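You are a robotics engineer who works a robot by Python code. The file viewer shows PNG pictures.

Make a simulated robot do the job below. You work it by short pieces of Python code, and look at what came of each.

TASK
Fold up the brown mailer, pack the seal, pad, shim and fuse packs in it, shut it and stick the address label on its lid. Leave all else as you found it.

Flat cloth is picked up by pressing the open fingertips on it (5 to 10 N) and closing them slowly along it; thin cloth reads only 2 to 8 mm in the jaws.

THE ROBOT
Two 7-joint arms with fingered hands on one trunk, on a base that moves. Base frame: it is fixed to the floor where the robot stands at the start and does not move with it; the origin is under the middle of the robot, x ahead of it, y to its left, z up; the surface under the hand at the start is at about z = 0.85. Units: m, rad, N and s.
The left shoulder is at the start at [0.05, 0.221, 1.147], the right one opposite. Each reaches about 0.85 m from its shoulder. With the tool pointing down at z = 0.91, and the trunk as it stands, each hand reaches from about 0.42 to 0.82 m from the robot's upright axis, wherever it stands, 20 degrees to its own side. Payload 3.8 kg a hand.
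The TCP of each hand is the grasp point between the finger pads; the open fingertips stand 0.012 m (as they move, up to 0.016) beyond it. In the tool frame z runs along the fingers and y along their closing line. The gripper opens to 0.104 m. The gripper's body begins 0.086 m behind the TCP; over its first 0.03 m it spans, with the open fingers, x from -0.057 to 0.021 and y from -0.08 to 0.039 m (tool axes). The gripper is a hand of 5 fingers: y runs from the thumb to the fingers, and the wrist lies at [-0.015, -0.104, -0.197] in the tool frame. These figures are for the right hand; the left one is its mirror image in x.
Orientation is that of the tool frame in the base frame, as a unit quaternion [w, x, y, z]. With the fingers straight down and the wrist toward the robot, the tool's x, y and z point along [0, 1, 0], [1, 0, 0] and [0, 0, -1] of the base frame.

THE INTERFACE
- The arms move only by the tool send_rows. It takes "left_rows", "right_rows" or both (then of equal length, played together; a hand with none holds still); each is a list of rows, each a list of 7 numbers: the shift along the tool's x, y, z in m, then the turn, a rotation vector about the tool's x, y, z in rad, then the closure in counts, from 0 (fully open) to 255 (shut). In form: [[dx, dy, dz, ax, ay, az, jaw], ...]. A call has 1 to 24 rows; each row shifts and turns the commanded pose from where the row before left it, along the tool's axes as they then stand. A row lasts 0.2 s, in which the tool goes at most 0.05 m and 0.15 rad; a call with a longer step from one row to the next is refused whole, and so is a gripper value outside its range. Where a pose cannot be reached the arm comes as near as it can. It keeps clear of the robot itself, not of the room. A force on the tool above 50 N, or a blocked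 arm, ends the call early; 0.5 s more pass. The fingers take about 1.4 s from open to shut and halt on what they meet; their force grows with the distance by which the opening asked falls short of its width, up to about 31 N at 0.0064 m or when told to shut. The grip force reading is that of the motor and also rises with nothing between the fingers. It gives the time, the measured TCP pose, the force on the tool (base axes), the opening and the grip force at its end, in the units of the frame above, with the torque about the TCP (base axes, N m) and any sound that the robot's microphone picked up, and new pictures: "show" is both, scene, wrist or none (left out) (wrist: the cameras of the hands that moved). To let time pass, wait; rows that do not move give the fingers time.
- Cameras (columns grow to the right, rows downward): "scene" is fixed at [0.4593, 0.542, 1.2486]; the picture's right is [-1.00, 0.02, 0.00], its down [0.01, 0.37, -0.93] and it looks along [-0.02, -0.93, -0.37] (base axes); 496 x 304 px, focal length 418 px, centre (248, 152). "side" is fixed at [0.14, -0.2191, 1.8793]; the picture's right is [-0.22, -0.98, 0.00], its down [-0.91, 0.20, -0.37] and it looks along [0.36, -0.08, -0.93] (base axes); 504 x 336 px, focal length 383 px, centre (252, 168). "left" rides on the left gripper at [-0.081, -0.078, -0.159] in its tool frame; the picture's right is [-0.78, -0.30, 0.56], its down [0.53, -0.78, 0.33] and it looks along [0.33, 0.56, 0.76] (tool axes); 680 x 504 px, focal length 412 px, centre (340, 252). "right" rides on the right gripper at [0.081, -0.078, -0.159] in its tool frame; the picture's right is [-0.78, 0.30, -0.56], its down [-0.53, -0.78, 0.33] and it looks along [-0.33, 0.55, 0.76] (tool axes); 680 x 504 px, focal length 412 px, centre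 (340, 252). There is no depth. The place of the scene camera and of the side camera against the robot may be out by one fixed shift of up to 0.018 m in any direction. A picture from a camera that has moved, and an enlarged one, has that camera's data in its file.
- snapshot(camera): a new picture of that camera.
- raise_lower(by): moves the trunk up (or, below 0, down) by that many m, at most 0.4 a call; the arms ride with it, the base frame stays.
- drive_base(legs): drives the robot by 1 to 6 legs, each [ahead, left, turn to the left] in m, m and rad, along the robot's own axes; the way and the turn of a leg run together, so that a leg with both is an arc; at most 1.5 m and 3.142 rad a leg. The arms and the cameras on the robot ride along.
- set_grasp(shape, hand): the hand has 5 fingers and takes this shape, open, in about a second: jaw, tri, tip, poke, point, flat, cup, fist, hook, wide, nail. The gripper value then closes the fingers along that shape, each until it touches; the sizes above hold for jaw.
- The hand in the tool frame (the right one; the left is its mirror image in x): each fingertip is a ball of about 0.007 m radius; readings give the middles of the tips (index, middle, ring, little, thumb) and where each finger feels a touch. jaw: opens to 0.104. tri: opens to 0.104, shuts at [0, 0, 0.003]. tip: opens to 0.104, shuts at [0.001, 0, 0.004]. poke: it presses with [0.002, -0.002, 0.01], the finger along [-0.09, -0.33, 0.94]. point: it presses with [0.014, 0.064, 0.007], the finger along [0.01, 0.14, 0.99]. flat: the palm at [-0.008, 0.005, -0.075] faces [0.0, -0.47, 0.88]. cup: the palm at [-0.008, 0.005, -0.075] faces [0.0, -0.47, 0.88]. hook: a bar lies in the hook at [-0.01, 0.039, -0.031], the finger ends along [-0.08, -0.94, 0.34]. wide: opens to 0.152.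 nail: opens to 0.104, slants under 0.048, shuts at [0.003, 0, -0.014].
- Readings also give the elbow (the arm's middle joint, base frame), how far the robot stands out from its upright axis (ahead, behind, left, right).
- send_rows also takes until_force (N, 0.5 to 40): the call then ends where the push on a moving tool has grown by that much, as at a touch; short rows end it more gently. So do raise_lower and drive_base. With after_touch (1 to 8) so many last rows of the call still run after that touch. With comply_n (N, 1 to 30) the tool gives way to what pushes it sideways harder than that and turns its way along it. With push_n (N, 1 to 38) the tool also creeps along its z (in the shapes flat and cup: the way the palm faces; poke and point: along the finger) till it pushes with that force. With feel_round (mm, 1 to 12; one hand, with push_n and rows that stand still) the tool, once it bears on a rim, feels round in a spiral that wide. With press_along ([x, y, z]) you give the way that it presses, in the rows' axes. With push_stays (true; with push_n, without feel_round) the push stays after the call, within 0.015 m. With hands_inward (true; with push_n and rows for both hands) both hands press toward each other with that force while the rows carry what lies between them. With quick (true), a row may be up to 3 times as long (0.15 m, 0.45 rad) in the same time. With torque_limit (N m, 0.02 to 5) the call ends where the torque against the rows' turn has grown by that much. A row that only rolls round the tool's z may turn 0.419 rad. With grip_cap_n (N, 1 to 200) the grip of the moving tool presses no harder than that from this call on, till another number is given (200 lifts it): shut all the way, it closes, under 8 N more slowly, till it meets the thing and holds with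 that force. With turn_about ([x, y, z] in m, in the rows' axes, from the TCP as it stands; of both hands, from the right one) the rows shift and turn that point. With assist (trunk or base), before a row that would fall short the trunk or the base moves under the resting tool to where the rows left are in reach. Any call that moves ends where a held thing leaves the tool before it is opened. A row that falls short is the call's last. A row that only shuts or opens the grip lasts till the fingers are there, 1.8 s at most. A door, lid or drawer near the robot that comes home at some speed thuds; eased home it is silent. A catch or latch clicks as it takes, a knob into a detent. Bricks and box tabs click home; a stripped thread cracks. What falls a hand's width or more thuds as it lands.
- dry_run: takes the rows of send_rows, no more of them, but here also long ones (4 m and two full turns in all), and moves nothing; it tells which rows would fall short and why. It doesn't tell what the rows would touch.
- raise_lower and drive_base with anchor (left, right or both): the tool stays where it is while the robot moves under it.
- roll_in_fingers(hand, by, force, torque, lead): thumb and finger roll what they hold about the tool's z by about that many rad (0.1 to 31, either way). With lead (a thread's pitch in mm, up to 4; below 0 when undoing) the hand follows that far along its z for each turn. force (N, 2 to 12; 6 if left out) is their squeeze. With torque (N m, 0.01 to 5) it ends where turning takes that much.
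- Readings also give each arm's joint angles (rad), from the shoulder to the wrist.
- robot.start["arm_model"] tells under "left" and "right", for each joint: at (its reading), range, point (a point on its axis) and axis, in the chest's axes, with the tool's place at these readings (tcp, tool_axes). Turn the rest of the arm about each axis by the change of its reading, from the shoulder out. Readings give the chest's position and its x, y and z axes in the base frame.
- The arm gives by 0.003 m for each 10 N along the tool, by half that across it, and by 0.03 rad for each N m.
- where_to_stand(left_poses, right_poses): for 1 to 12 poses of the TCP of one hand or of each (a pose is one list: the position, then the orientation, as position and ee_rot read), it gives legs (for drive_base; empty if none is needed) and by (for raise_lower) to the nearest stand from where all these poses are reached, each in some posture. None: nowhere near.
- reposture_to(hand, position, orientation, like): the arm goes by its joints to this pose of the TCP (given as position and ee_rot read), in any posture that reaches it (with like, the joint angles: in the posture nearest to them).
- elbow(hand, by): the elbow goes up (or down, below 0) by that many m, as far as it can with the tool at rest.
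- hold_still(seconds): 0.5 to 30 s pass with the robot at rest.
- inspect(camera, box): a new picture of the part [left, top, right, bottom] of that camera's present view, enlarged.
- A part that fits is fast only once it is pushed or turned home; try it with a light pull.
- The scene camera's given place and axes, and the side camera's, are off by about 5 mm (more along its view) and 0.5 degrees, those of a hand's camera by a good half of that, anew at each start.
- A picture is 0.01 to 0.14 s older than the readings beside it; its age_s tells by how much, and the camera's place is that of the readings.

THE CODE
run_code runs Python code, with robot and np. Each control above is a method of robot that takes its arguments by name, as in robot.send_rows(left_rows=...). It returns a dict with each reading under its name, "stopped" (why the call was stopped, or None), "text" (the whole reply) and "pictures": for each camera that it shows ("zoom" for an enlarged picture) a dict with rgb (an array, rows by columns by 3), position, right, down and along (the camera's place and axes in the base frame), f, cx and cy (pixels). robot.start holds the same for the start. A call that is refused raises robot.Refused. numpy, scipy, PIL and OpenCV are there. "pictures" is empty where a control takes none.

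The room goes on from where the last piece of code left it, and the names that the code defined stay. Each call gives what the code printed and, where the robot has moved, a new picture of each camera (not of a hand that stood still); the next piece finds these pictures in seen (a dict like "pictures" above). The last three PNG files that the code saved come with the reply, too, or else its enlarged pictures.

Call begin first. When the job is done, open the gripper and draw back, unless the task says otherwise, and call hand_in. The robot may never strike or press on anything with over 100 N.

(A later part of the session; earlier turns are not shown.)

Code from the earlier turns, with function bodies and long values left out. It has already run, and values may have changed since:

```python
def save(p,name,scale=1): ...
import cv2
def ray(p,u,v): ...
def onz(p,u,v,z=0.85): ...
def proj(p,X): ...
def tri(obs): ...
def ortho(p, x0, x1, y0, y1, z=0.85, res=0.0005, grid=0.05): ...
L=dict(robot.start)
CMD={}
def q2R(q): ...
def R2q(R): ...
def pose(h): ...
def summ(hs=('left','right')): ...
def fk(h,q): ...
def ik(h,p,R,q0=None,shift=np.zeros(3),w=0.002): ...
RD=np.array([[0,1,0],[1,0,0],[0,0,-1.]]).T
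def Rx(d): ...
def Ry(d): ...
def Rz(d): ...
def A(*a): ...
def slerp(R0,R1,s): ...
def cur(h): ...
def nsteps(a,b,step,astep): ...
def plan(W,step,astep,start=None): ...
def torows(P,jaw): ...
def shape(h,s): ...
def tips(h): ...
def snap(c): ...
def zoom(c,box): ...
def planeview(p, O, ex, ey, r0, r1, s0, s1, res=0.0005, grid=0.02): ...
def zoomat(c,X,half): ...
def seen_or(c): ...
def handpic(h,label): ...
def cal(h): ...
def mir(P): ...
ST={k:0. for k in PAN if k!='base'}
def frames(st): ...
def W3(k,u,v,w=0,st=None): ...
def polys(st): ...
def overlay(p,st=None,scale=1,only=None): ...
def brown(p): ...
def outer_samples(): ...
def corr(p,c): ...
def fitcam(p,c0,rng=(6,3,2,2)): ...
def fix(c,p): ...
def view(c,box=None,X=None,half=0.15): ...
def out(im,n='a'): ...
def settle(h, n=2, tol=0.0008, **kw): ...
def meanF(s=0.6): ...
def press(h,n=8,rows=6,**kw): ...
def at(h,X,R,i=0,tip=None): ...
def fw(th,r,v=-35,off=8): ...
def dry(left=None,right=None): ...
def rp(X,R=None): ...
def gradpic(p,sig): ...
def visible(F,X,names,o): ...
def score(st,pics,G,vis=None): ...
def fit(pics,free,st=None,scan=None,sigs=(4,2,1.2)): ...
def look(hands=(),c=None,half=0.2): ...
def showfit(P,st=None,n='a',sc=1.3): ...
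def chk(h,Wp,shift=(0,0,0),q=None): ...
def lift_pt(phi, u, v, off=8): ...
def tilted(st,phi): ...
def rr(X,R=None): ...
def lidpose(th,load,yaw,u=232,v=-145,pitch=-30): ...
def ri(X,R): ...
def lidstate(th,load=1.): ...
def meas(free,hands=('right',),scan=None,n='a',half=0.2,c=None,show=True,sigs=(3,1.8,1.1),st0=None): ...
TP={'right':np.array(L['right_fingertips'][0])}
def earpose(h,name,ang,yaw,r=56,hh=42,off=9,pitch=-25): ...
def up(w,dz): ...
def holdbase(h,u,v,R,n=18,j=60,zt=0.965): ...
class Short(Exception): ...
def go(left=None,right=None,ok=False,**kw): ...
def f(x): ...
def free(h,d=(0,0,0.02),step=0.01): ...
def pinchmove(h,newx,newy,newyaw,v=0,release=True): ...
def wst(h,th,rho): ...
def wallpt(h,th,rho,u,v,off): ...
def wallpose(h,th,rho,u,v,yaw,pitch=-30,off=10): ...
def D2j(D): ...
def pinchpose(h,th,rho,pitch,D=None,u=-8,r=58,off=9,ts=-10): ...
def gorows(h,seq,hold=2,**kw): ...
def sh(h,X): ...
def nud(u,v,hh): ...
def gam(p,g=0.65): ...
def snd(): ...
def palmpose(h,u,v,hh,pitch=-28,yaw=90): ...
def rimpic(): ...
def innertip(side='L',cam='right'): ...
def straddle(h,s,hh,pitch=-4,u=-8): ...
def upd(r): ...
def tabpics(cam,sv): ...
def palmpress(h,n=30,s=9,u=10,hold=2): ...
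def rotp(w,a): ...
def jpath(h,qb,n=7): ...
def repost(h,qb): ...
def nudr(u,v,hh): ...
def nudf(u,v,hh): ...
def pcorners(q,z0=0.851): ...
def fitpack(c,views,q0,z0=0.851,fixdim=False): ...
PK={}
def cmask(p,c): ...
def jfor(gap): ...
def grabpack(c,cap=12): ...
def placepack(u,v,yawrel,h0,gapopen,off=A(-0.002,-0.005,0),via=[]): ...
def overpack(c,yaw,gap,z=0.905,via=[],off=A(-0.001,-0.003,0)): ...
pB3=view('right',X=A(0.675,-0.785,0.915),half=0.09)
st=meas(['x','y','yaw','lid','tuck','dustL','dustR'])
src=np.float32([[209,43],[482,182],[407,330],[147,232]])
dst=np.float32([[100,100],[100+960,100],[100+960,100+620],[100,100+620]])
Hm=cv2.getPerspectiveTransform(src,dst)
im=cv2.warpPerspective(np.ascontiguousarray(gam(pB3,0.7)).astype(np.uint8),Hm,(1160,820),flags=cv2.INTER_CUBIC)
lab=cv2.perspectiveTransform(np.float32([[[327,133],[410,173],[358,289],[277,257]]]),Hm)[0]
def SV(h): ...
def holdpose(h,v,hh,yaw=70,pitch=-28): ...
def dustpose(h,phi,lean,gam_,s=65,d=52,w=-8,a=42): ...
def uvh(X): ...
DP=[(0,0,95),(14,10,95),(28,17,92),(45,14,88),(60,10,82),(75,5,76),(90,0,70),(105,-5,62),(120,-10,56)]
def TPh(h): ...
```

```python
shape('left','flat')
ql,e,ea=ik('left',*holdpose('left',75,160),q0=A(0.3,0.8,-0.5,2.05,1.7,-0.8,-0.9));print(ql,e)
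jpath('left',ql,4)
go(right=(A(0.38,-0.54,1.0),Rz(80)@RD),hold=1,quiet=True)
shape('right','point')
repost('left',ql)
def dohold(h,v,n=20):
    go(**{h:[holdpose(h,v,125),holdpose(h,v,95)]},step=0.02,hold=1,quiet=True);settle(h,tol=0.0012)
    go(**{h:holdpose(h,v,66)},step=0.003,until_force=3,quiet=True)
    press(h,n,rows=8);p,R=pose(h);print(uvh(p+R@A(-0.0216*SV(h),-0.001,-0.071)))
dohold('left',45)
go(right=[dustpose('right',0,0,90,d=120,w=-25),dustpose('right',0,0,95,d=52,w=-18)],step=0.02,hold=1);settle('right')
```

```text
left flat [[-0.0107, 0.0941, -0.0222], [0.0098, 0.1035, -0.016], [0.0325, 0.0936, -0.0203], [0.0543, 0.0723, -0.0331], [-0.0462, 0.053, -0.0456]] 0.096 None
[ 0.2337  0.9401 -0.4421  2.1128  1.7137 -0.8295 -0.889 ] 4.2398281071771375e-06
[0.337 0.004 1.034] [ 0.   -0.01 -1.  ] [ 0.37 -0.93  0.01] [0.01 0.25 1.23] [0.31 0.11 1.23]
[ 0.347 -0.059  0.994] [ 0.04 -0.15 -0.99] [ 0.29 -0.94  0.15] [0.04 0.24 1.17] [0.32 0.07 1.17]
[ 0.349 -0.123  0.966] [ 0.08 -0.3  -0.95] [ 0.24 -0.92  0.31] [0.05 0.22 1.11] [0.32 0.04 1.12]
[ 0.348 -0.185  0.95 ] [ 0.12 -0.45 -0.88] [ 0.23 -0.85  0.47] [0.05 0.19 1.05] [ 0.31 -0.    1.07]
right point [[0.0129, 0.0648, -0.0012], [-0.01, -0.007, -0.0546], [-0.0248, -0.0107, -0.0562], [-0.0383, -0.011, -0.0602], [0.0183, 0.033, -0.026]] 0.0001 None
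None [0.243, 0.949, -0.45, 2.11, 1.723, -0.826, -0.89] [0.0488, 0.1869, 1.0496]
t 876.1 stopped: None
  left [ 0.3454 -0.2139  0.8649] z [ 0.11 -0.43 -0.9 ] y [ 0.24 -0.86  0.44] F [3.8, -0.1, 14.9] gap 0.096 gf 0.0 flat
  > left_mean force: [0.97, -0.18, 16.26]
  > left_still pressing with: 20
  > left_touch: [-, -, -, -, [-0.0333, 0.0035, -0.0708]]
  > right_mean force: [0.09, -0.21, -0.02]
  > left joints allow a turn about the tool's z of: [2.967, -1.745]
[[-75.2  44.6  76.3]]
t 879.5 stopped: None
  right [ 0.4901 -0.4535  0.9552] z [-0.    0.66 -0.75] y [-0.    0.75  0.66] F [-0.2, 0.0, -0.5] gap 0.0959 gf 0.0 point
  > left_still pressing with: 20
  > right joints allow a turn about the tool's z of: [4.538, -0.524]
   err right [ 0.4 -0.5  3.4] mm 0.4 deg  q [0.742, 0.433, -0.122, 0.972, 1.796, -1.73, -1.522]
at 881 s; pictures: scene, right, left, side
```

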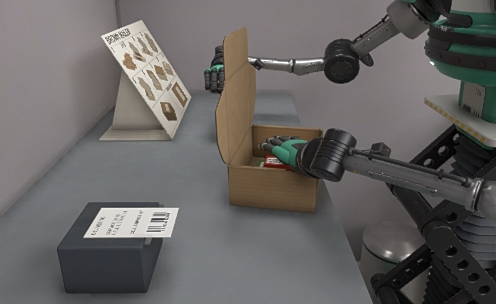

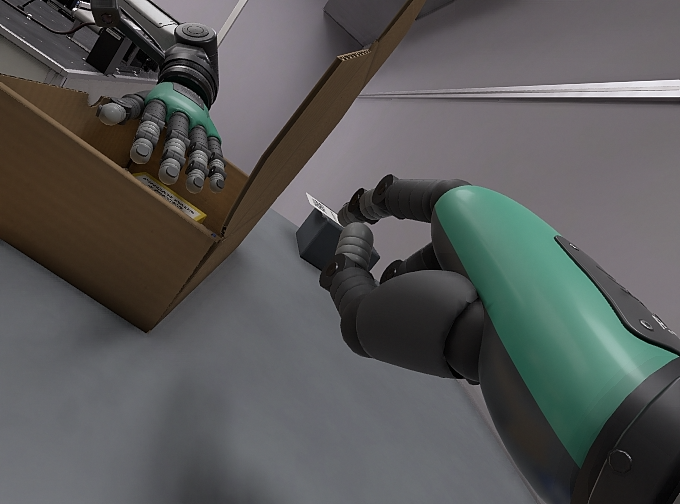

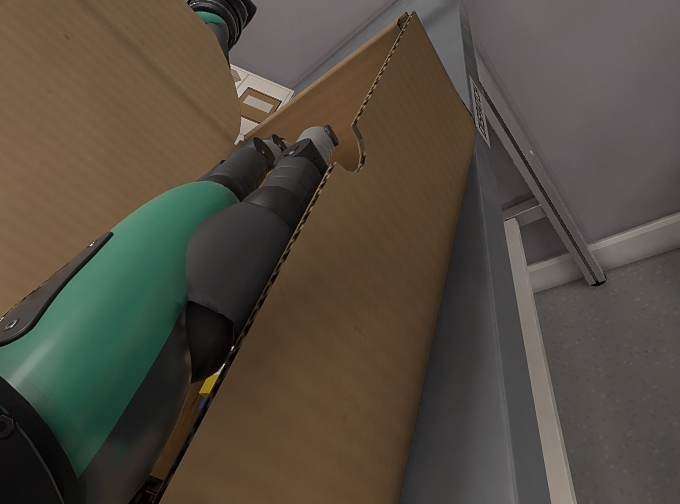

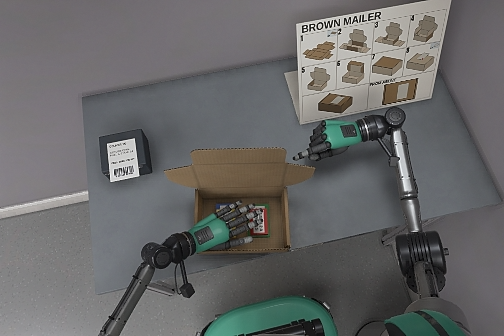

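```python
go(right=dustpose('right',0,0,95,d=60,w=-35),hold=1,quiet=True)
free('left',(0.006,0,0.022),step=0.003)
free('left',(0,0.02,0.06),step=0.02)
st=meas(['x','y','yaw','lid','tuck','dustL','dustR','front'])
```

```text
fit 385.8 {'x': 0.3749, 'y': -0.2463, 'yaw': -10.8, 'lid': -0.5, 'tuck': 1.1, 'dustL': -0.5, 'dustR': -22.0, 'front': 83.2}
at 886 s; pictures: scene, right, left, side, a.png
```

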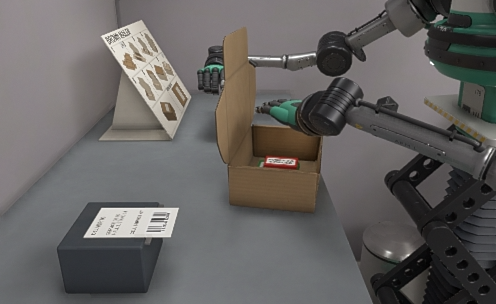

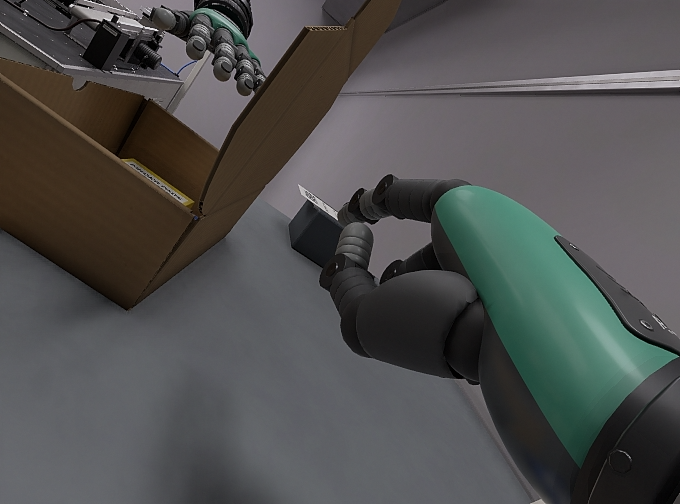

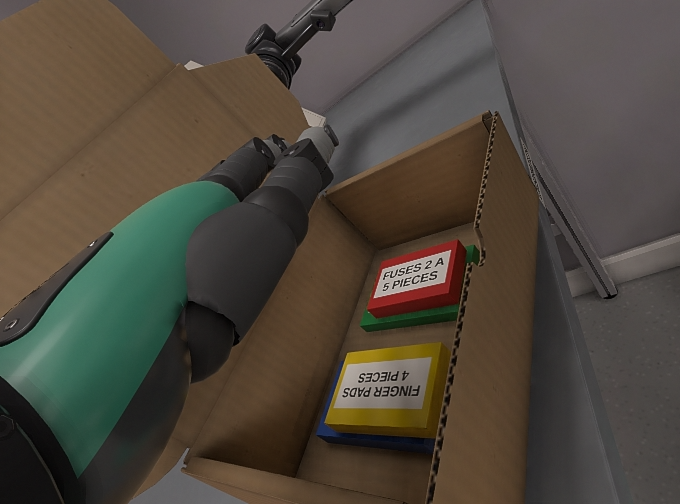

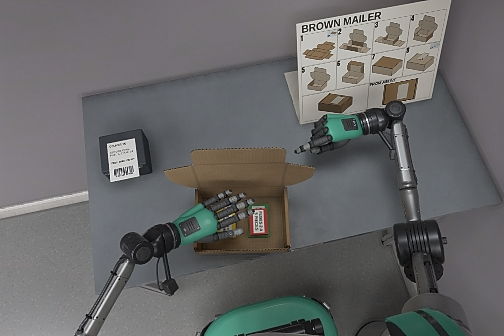

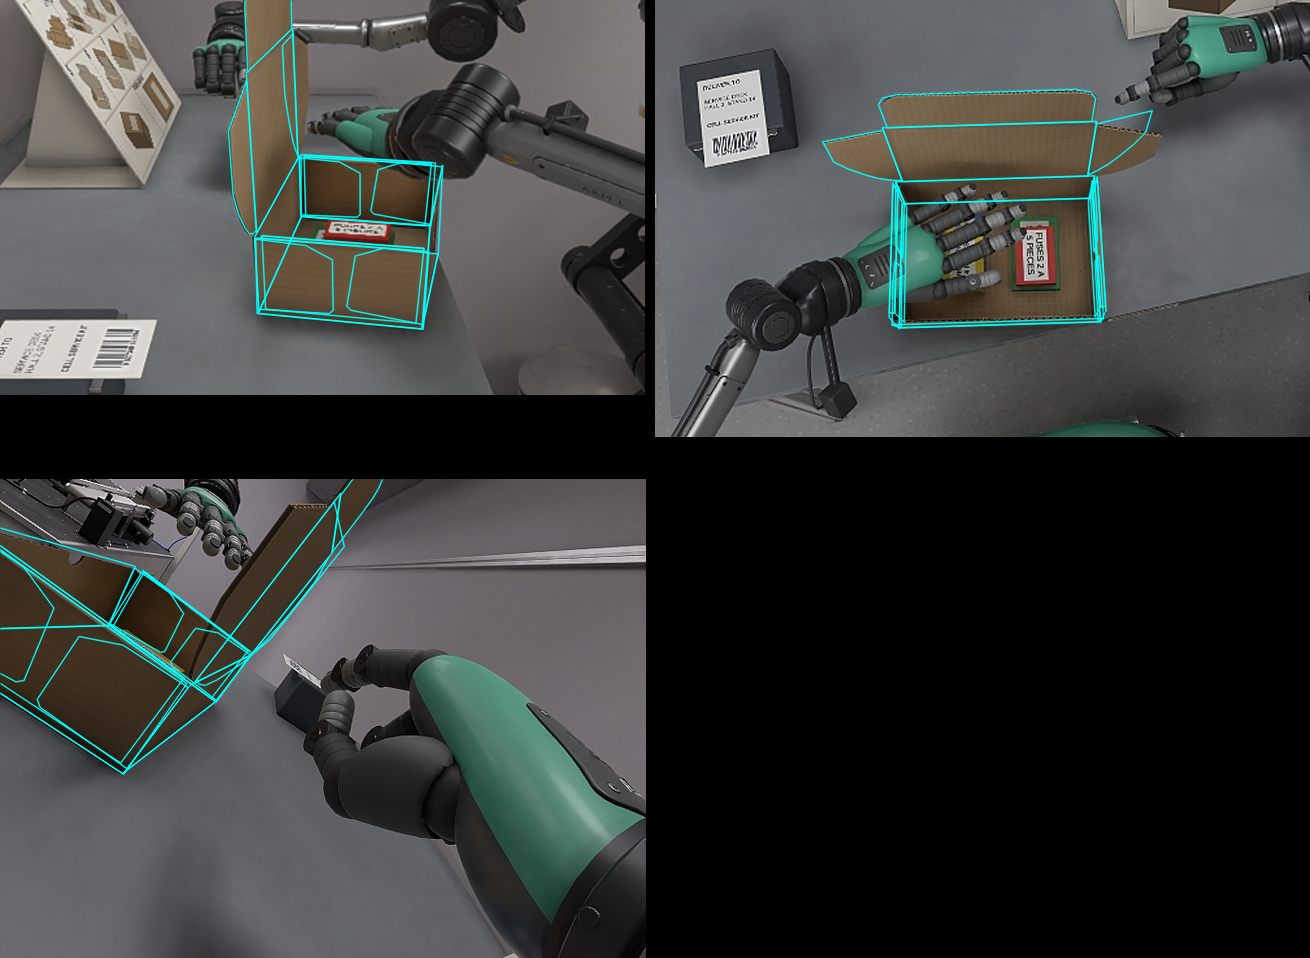

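```python
S0={**ST,'x':0.3749,'y':-0.2463,'yaw':-10.8,'dustR':2,'front':88}
st=meas(['x','y','yaw','lid','tuck','dustL','dustR','front'],hands=('right','left'),st0=S0)
out(np.hstack([gam(view('left',X=W3('base',-76,-112,72,st),half=0.025),0.6),gam(view('right',X=W3('base',-76,112,70,st),half=0.04),0.6)]),'b')
```

```text
fit 584.3 {'x': 0.3743, 'y': -0.2473, 'yaw': -11.1, 'lid': -1.1, 'tuck': 3.4, 'dustL': 1.5, 'dustR': 2.5, 'front': 86.6}
at 886 s; pictures: a.png, b.png
```

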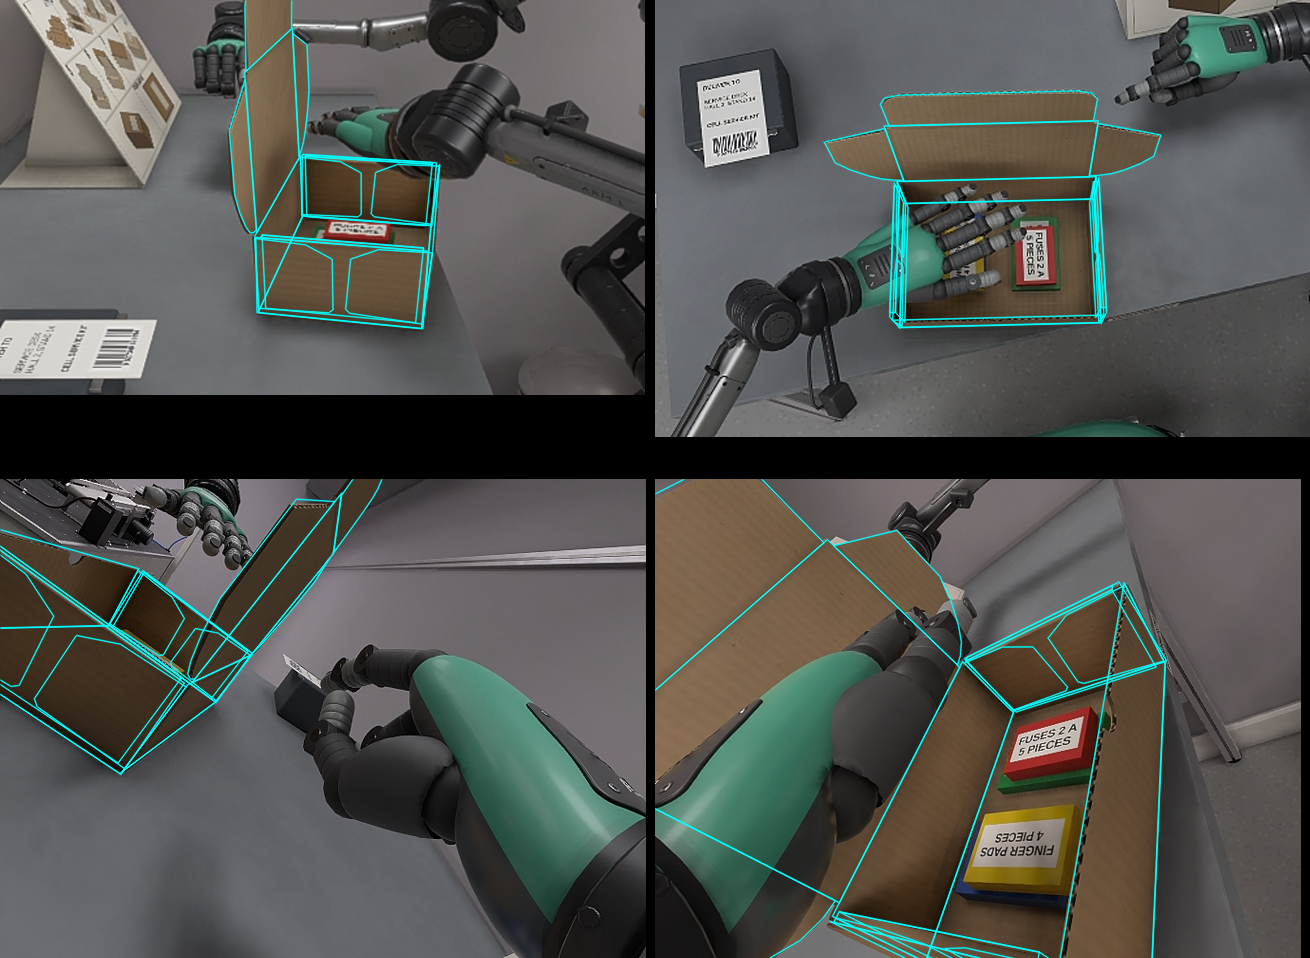

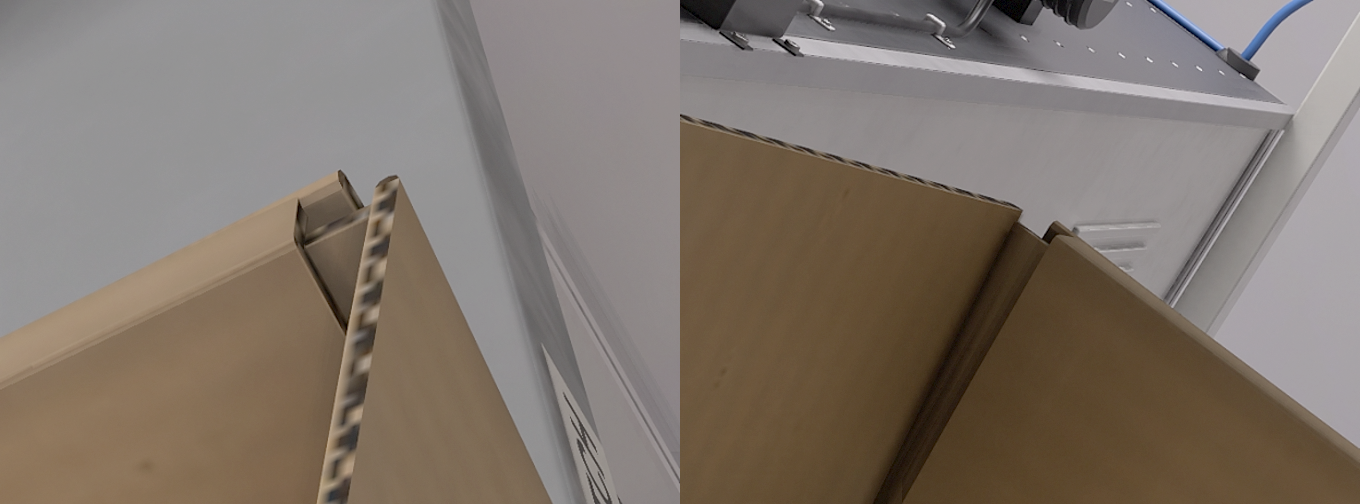

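```python
for k in ['x','y','yaw','lid','tuck','dustL','dustR','front']: ST[k]=st[k]
pl=snap('left')
def packin(c,u,v,z0,p):
    q=PK[c].copy();X=W3('base',u,v);q[:3]=[X[0],X[1],ST['yaw']]
    q=fitpack(c,[p],q,z0=z0,fixdim=True);print('   uv',uvh(A(q[0],q[1],0.852))[0][:2],'rel yaw',round(q[2]-ST['yaw'],1));return q
PK['yellow'][3]=0.074
packin('yellow',0,42,0.8652,pl);packin('red',2,-45,0.8626,pl)
p,R=pose('left');CMD.pop('left',None)
go(left=(A(0.33,-0.15,1.03),Rz(-50)@RD),hold=1,quiet=True)
shape('left','tip')
Rh=Rz(ST['yaw']-8)@RD
X=W3('base',-8,0)
go(left=(A(X[0],X[1],0.96),Rh),jl=255,hold=3,grip_cap_n=10)
print(L['left_fingertips'])
```

```text
yellow [  0.384   -0.2049 -10.0227   0.074    0.048    0.0121] rms mm 0.47
   uv [ 1.3 43.5] rel yaw 1.1
red [ 0.3679 -0.2895 -9.6381  0.0682  0.0462  0.0119] rms mm 0.58
   uv [  1.9 -42.6] rel yaw 1.5
left tip [[-0.0004, 0.0588, 0.002], [0.0088, -0.0043, -0.0449], [0.0257, -0.0066, -0.0505], [0.0374, -0.0091, -0.0558], [-0.0075, -0.0528, 0.0039]] 0.0933 None
t 890.6 stopped: None
  left [ 0.3672 -0.2457  0.96  ] z [ 0. -0. -1.] y [ 0.95 -0.32  0.  ] F [0.2, 0.7, -0.5] gap 0.0398 gf 0.0 tip
  > left_mean force: [-0.05, -0.05, -0.18]
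  > right_mean force: [0.2, 0.1, 0.02]
  > left joints allow a turn about the tool's z of: [4.014, -0.524]
   err left [0.8 0.1 0. ] mm 0.4 deg  q [0.737, 0.536, -0.949, 2.224, 0.443, -1.611, 0.833]
[[-0.0002, 0.0255, 0.0047], [0.0085, -0.0046, -0.0476], [0.0247, -0.007, -0.0547], [0.0361, -0.0078, -0.0627], [-0.0003, -0.0294, 0.0028]]
at 891 s; pictures: scene, left, side
```

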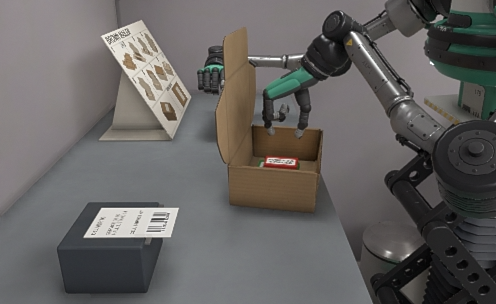

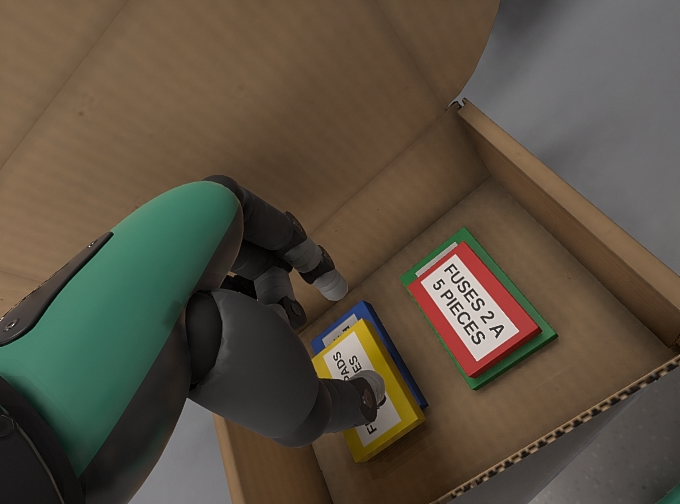

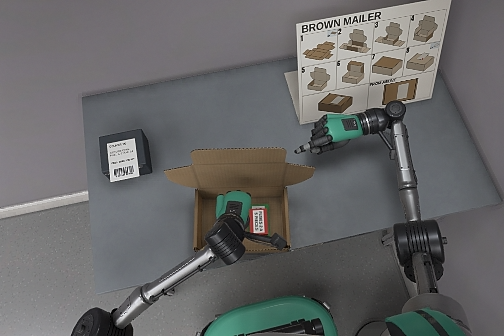

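```python
def floorhold(h,n=20,u=0,v=0,dy=6):
    Rh=Rz(ST['yaw']-SV(h)*dy)@RD;X=W3('base',u,v)
    go(**{h:(A(X[0],X[1],0.955),Rh)},**{'j'+h[0]:205},hold=2,quiet=True)
    go(**{h:(A(X[0],X[1],0.895),Rh)},step=0.02,hold=1,quiet=True);settle(h,tol=0.001)
    go(**{h:(A(X[0],X[1],0.872),Rh)},step=0.005,until_force=3,quiet=True)
    assert pose(h)[0][2]<0.876, pose(h)
    go(**{h:(A(X[0],X[1],0.866),Rh)},step=0.003,quiet=True)
    press(h,n,rows=8);print(uvh(tips(h)))
floorhold('left')
go(right=[dustpose('right',0,0,95,d=52,w=-30),dustpose('right',0,0,95,d=52,w=-16)],step=0.02,hold=1);settle('right')
print(uvh(tips('right')))
```

```text
t 899.1 stopped: None
  left [ 0.3751 -0.2481  0.8649] z [ 0. -0. -1.] y [ 0.96 -0.29  0.  ] F [-2.9, 3.5, 21.5] gap 0.0195 gf 0.0 tip
  > left_mean force: [-1.73, 2.02, 18.27]
  > left_still pressing with: 20
  > left_touch: [[-0.0024, 0.0193, 0.0117], -, -, -, [-0.0025, -0.022, 0.013]]
  > right_mean force: [-0.1, -0.06, 0.03]
  > left joints allow a turn about the tool's z of: [3.84, -1.047]
[[ 17.7  -2.3   8.8]
 [ -2.8   8.4  60.5]
 [ -3.6  24.8  67.6]
 [ -3.2  36.2  75.5]
 [-17.    0.7  10. ]]
t 901.3 stopped: None
  right [ 0.448  -0.4706  0.9528] z [ 0.07  0.67 -0.74] y [0.07 0.74 0.67] F [0.2, -0.3, 0.2] gap 0.0959 gf 0.2 point
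  > left_still pressing with: 20
  > left_touch: [[-0.0026, 0.0185, 0.0127], -, -, -, [-0.0064, -0.0195, 0.0119]]
  > right joints allow a turn about the tool's z of: [4.014, -1.745]
   err right [-1.6  0.1  0.7] mm 0.5 deg  q [0.475, 0.511, -0.01, 1.295, 1.862, -1.621, -1.417]
[[  98.6 -159.3  140. ]
 [ 129.9 -247.7  137.8]
 [ 144.1 -249.7  137.7]
 [ 157.6 -253.1  142.1]
 [  97.1 -200.7  139.1]]
at 903 s; pictures: scene, right, left, side
```

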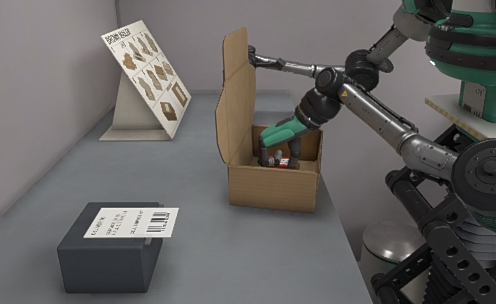

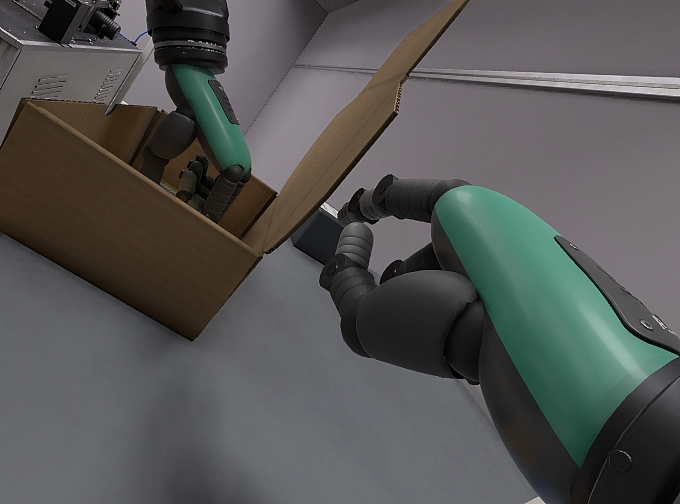

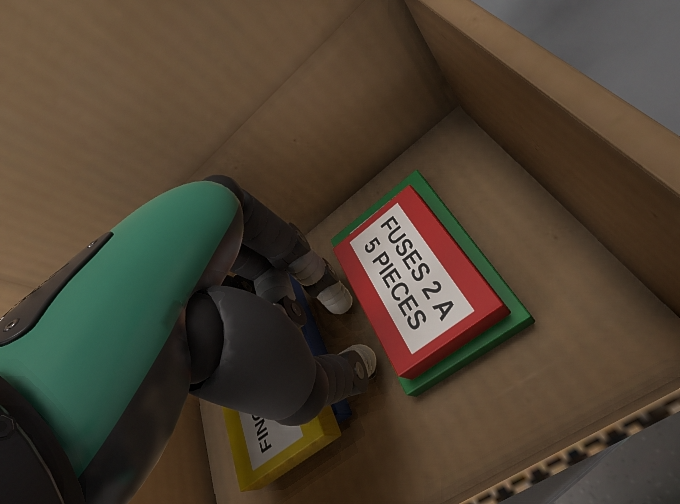

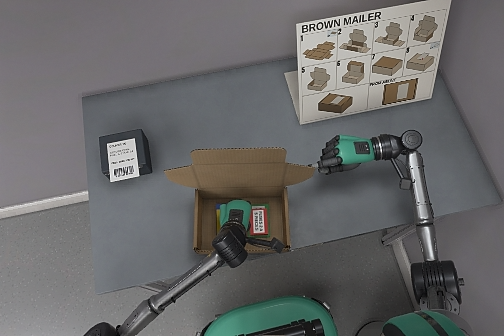

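```python
def dsweep(h,seq,**kw):
    go(**{h:[dustpose(h,*x,s=68,d=50) for x in seq]},step=0.007,astep=0.05,hold=2,**kw);print(uvh(tips(h)[0]))
dsweep('right',DP[:5])
st=meas(['lid','dustR'],st0={**ST,'lid':ST['lid']+10,'dustR':60})
```

```text
t 907.0 stopped: None
  right [ 0.377  -0.438   0.9493] z [ 0.22  0.63 -0.74] y [0.25 0.7  0.67] F [1.0, -2.5, -0.9] gap 0.0959 gf 0.1 point
  > left_mean force: [1.46, -0.91, 20.39]
  > left_still pressing with: 20
  > left_touch: [[-0.0024, 0.0224, 0.0127], -, -, -, [-0.0043, -0.0205, 0.0116]]
  > right_mean force: [0.99, -2.02, -0.59]
  > right_touch: [[0.0189, 0.0679, 0.0046], -, -, -, -]
  > right joints allow a turn about the tool's z of: [2.618, -2.269]
   err right [-0.1  1.  -1.6] mm 0.2 deg  q [-0.012, 0.464, 0.178, 1.869, 1.784, -1.319, -1.236]
[[  32.  -138.9  138.8]]
fit 422.0 {'lid': 9.2, 'dustR': 61.6}
at 907 s; pictures: scene, right, left, side, a.png
```

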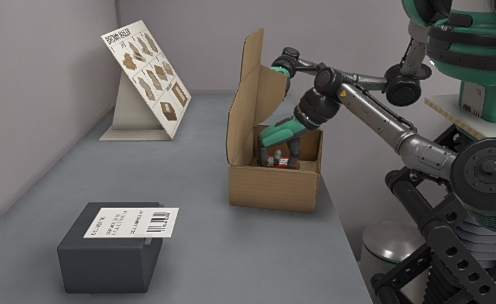

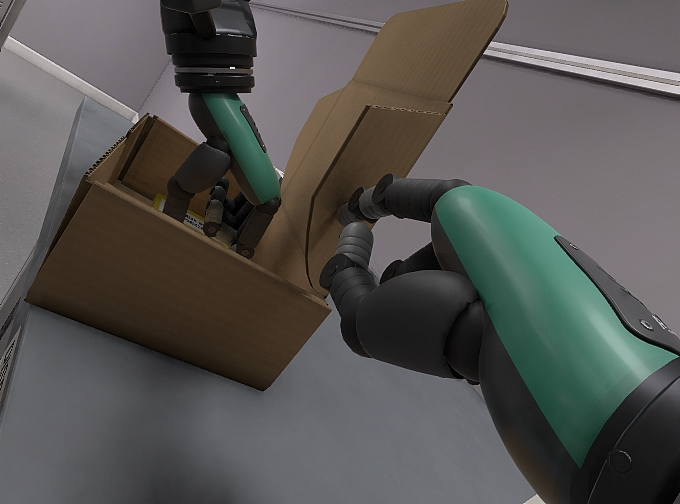

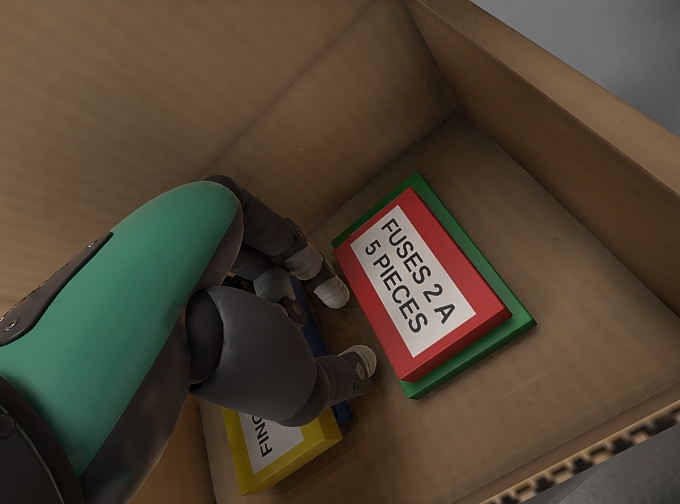

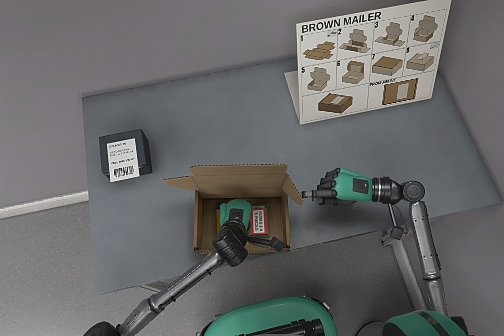

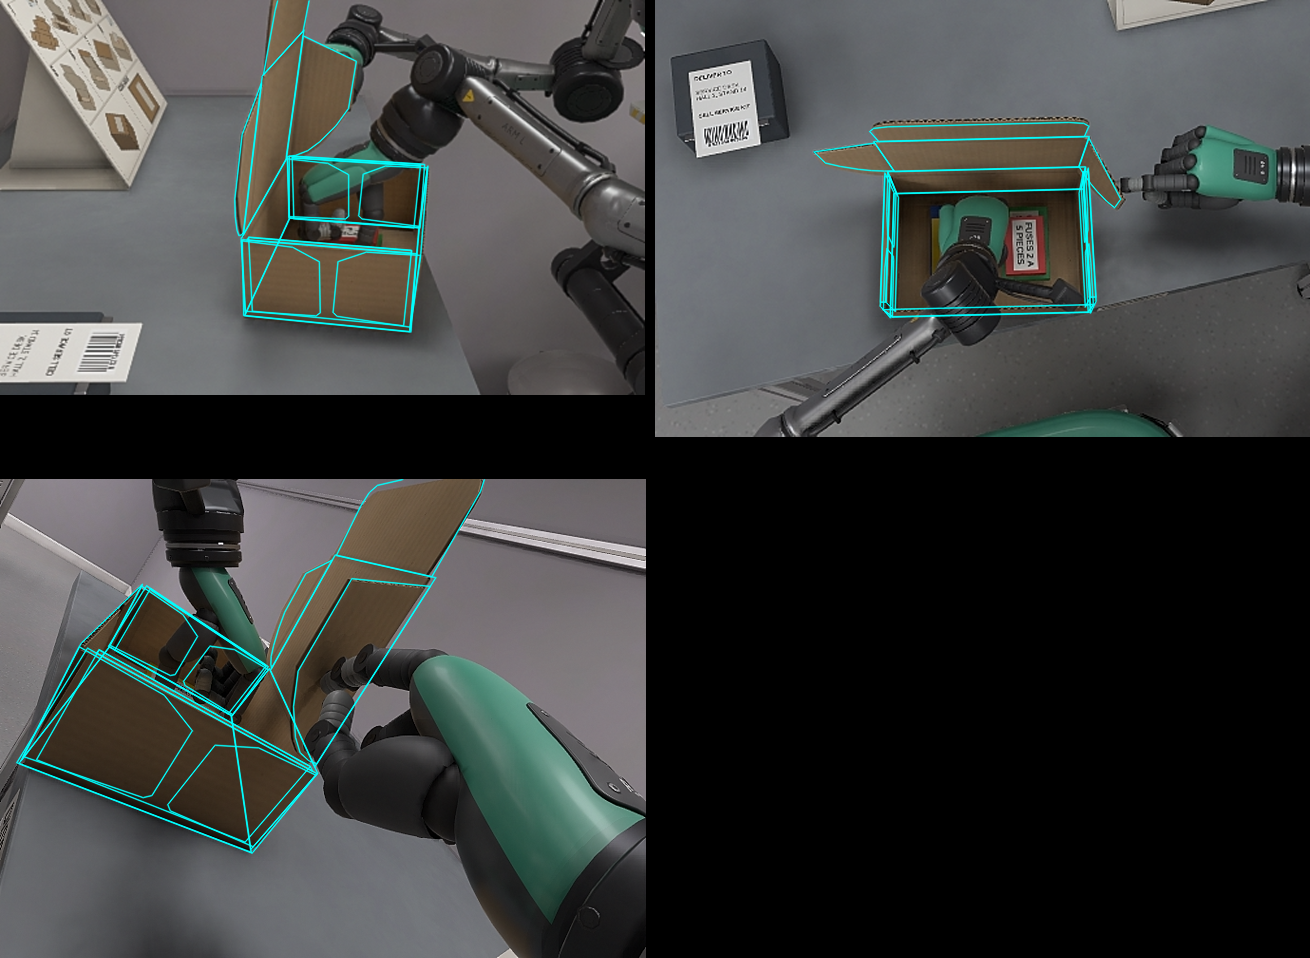

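```python
def onpanel(k,X,st):
    R,t=frames(st)[k];return (((np.atleast_2d(X)-t)@R)*1000).round(1)
dsweep('right',DP[5:])
st=meas(['lid','dustR','x','y','yaw'],st0={**ST,'lid':ST['lid']-8,'dustR':120})
print(onpanel('dustR',tips('right')[0],st))
```

```text
t 909.9 stopped: None
  right [ 0.3828 -0.3878  0.9646] z [ 0.48  0.47 -0.74] y [0.53 0.52 0.67] F [-2.1, -2.9, -1.3] gap 0.0959 gf 0.0 point
  > left_mean force: [1.48, -1.01, 20.89]
  > left_still pressing with: 20
  > left_touch: [[-0.0034, 0.018, 0.0126], -, -, -, [-0.0029, -0.021, 0.0121]]
  > right_mean force: [-1.43, -2.71, -0.71]
  > right_touch: [[0.0085, 0.0676, 0.0067], -, -, -, -]
  > right joints allow a turn about the tool's z of: [0.524, -4.538]
   err right [ 0.8 -0.2 -0.5] mm 0.3 deg  q [-0.26, 0.281, 0.108, 2.258, 1.262, -0.862, -0.874]
[[ 50.4 -91.1 153.4]]
fit 411.9 {'lid': -5.7, 'dustR': 121.2, 'x': 0.374, 'y': -0.2451, 'yaw': -11.1}
[[ 225.5 -148.2   -7.1]]
at 910 s; pictures: scene, right, side, a.png
```

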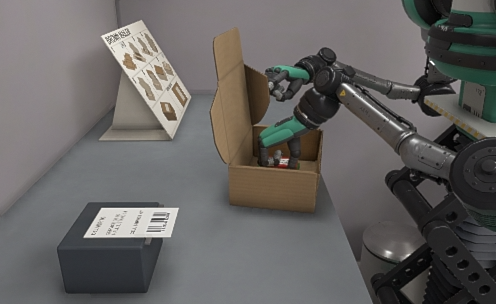

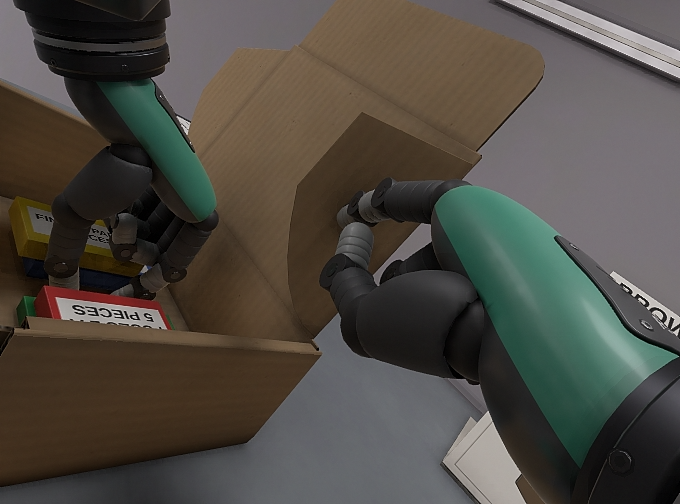

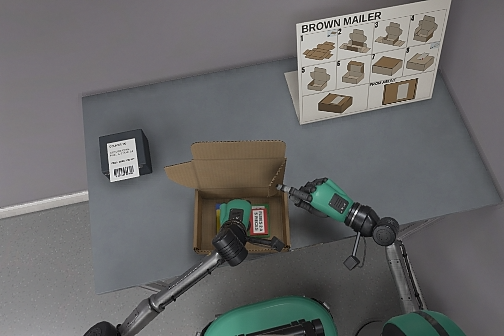

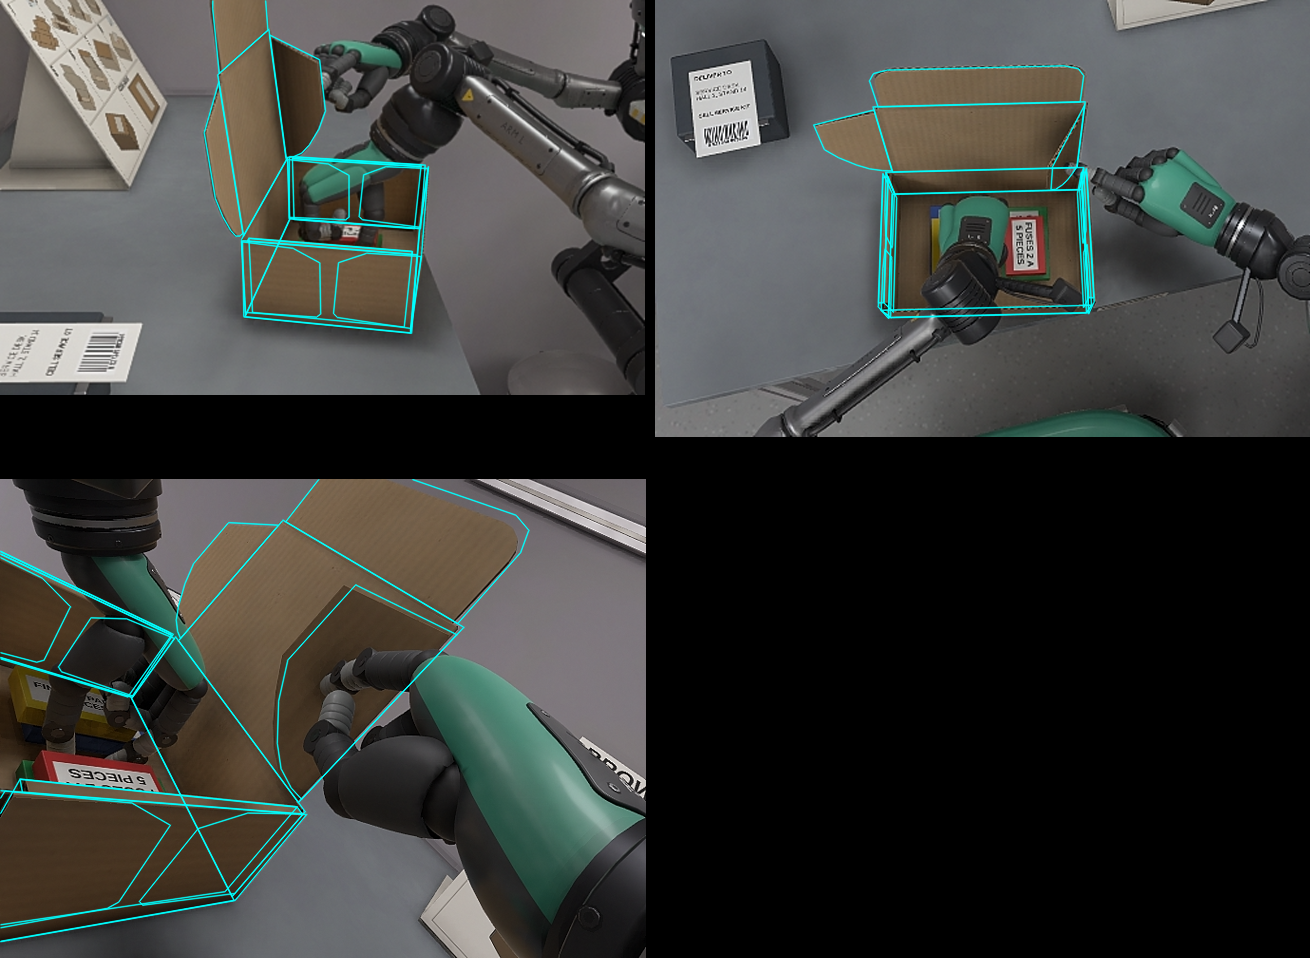

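```python
ST['y']=-0.2455
dsweep('right',[(105,-3,62),(90,2,68),(72,4,72),(60,4,75)])
st=meas(['lid','dustR','x','y','yaw'],st0={**ST,'lid':ST['lid']+2,'dustR':85})
```

```text
t 913.1 stopped: None
  right [ 0.376  -0.4357  0.9533] z [ 0.3   0.6  -0.74] y [0.33 0.67 0.67] F [-0.7, 0.1, -0.4] gap 0.0 gf 0.0 point
  > left_mean force: [0.08, -0.12, 20.68]
  > left_still pressing with: 20
  > left_touch: [[-0.0032, 0.0186, 0.0124], -, -, -, [-0.0033, -0.0211, 0.012]]
  > right_mean force: [-0.08, 0.08, 0.0]
  > right joints allow a turn about the tool's z of: [1.92, -2.618]
   err right [-2.   2.3 -2.2] mm 0.2 deg  q [-0.103, 0.447, 0.209, 1.977, 1.726, -1.197, -1.18]
[[  37.2 -137.2  144.3]]
fit 429.2 {'lid': -1.3, 'dustR': 81.3, 'x': 0.3732, 'y': -0.2451, 'yaw': -11.1}
at 913 s; pictures: scene, right, side, a.png
```

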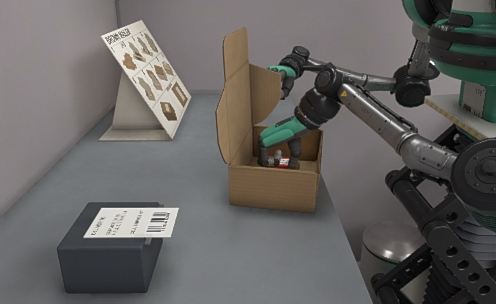

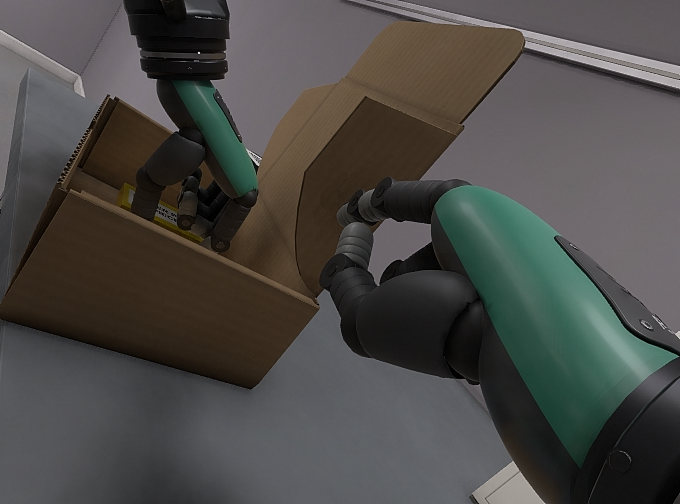

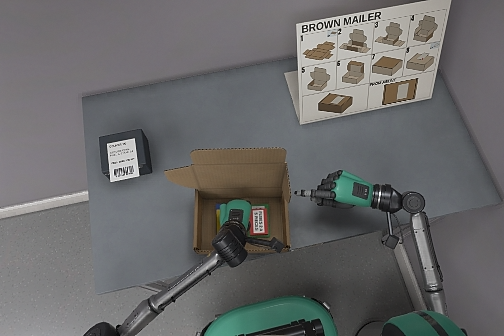

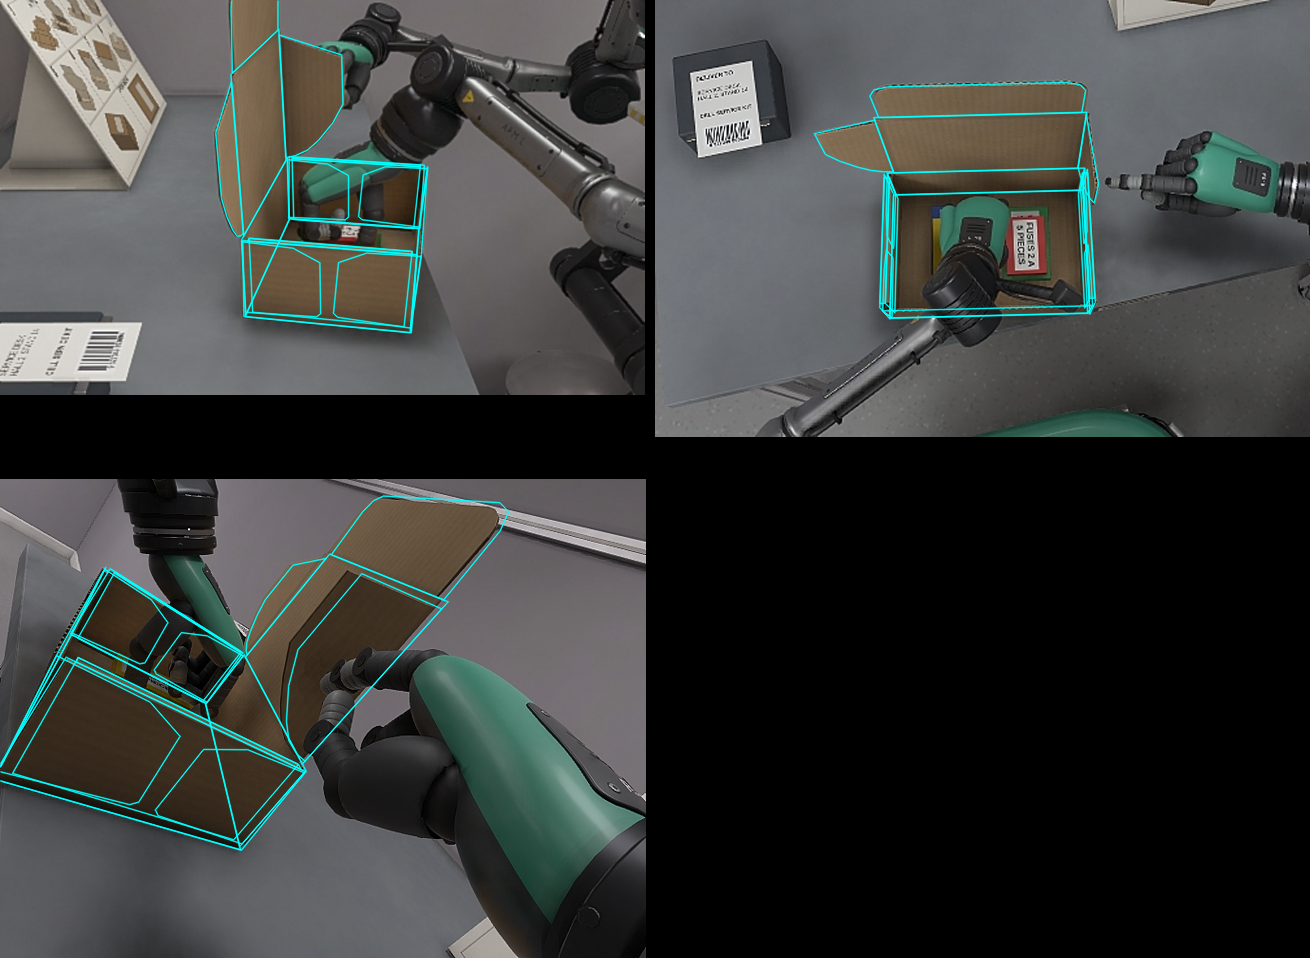

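```python
for k in ['x','y','yaw','lid','dustR']: ST[k]=st[k]
p,R=cur('right');go(right=(p+A(-0.02,-0.09,0.03),R),hold=1,quiet=True)
free('left',(0,0,0.03));free('left',(-0.012,0,0.085),step=0.03)
G=W3('base',-12,115,0)
RB=Rz(ST['yaw']-90-4)@RD
go(left=[(A(0.355,-0.2,0.99),Rz(-55)@RD),(A(G[0]-0.01,G[1],0.99),RB)],hold=1,quiet=True)
shape('left','jaw')
go(left=(A(G[0],G[1],0.975),RB),jl=140,hold=4,quiet=True)
go(left=(A(G[0],G[1],0.900),RB),step=0.015,hold=1,quiet=True);settle('left')
go(left=cur('left'),jl=255,hold=2,grip_cap_n=10)
S2={**ST,'x':0.378,'y':-0.25,'yaw':1.0};G2=W3('base',-12,115,0,S2);R2=Rz(1-90-5)@RD
go(left=(A(G2[0],G2[1],0.9005),R2),step=0.004,astep=0.025,hold=2)
ST.update(S2)
go(left=cur('left'),jl=150,hold=1,quiet=True)
go(left=[(cur('left')[0]+A(0,0,0.08),R2),(A(0.345,-0.04,1.0),R2)],step=0.02,hold=1,quiet=True)
st=meas(['x','y','yaw','lid','dustR','dustL','tuck'],hands=('left','right'))
```

```text
left jaw [[-0.0057, 0.0572, 0.0033], [0.0111, 0.0511, 0.0056], [0.028, 0.0498, 0.0024], [0.0428, 0.0487, -0.0157], [-0.0009, -0.0583, 0.002]] 0.0943 None
t 928.3 stopped: None
  left [ 0.3835 -0.1289  0.8988] z [-0.  0. -1.] y [-0.26 -0.96 -0.  ] F [0.5, 0.0, 0.9] gap 0.0036 gf 9.6 jaw
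  > left_mean force: [-0.36, -0.13, 0.15]
  > left_touch: [[-0.0056, 0.0037, 0.0034], [0.011, 0.0017, 0.0039], [0.0284, 0.0016, 0.0013], -, [0.0002, -0.0077, 0.0032]]
  > right_mean force: [0.06, 0.01, -0.11]
  > left joints allow a turn about the tool's z of: [2.269, -2.967]
   err left [ 0.   1.  -1.2] mm 0.3 deg  q [0.738, 0.744, -0.735, 1.719, 1.56, -1.506, -1.161]
t 930.4 stopped: None
  left [ 0.3633 -0.1352  0.8984] z [ 0.01  0.01 -1.  ] y [-0.08 -1.   -0.01] F [0.5, 0.8, 3.1] gap 0.0034 gf 10.2 jaw
  > left_mean force: [0.64, 0.39, 2.63]
  > left_touch: [[-0.0052, 0.0022, 0.0046], [0.0109, 0.0015, 0.0039], [0.0276, 0.0015, 0.0003], [0.0431, 0.0006, -0.0123], [-0.0002, -0.0082, 0.003]]
  > right_mean force: [-0.4, 0.07, -0.41]
  > left joints allow a turn about the tool's z of: [2.618, -2.269]
   err left [-0.7  0.  -2.1] mm 0.7 deg  q [0.635, 0.827, -0.698, 1.887, 1.497, -1.372, -0.944]
fit 623.0 {'x': 0.3719, 'y': -0.2494, 'yaw': -3.5, 'lid': 0.3, 'dustR': 84.5, 'dustL': 2.6, 'tuck': 1.3}
at 935 s; pictures: scene, right, left, side, a.png
```

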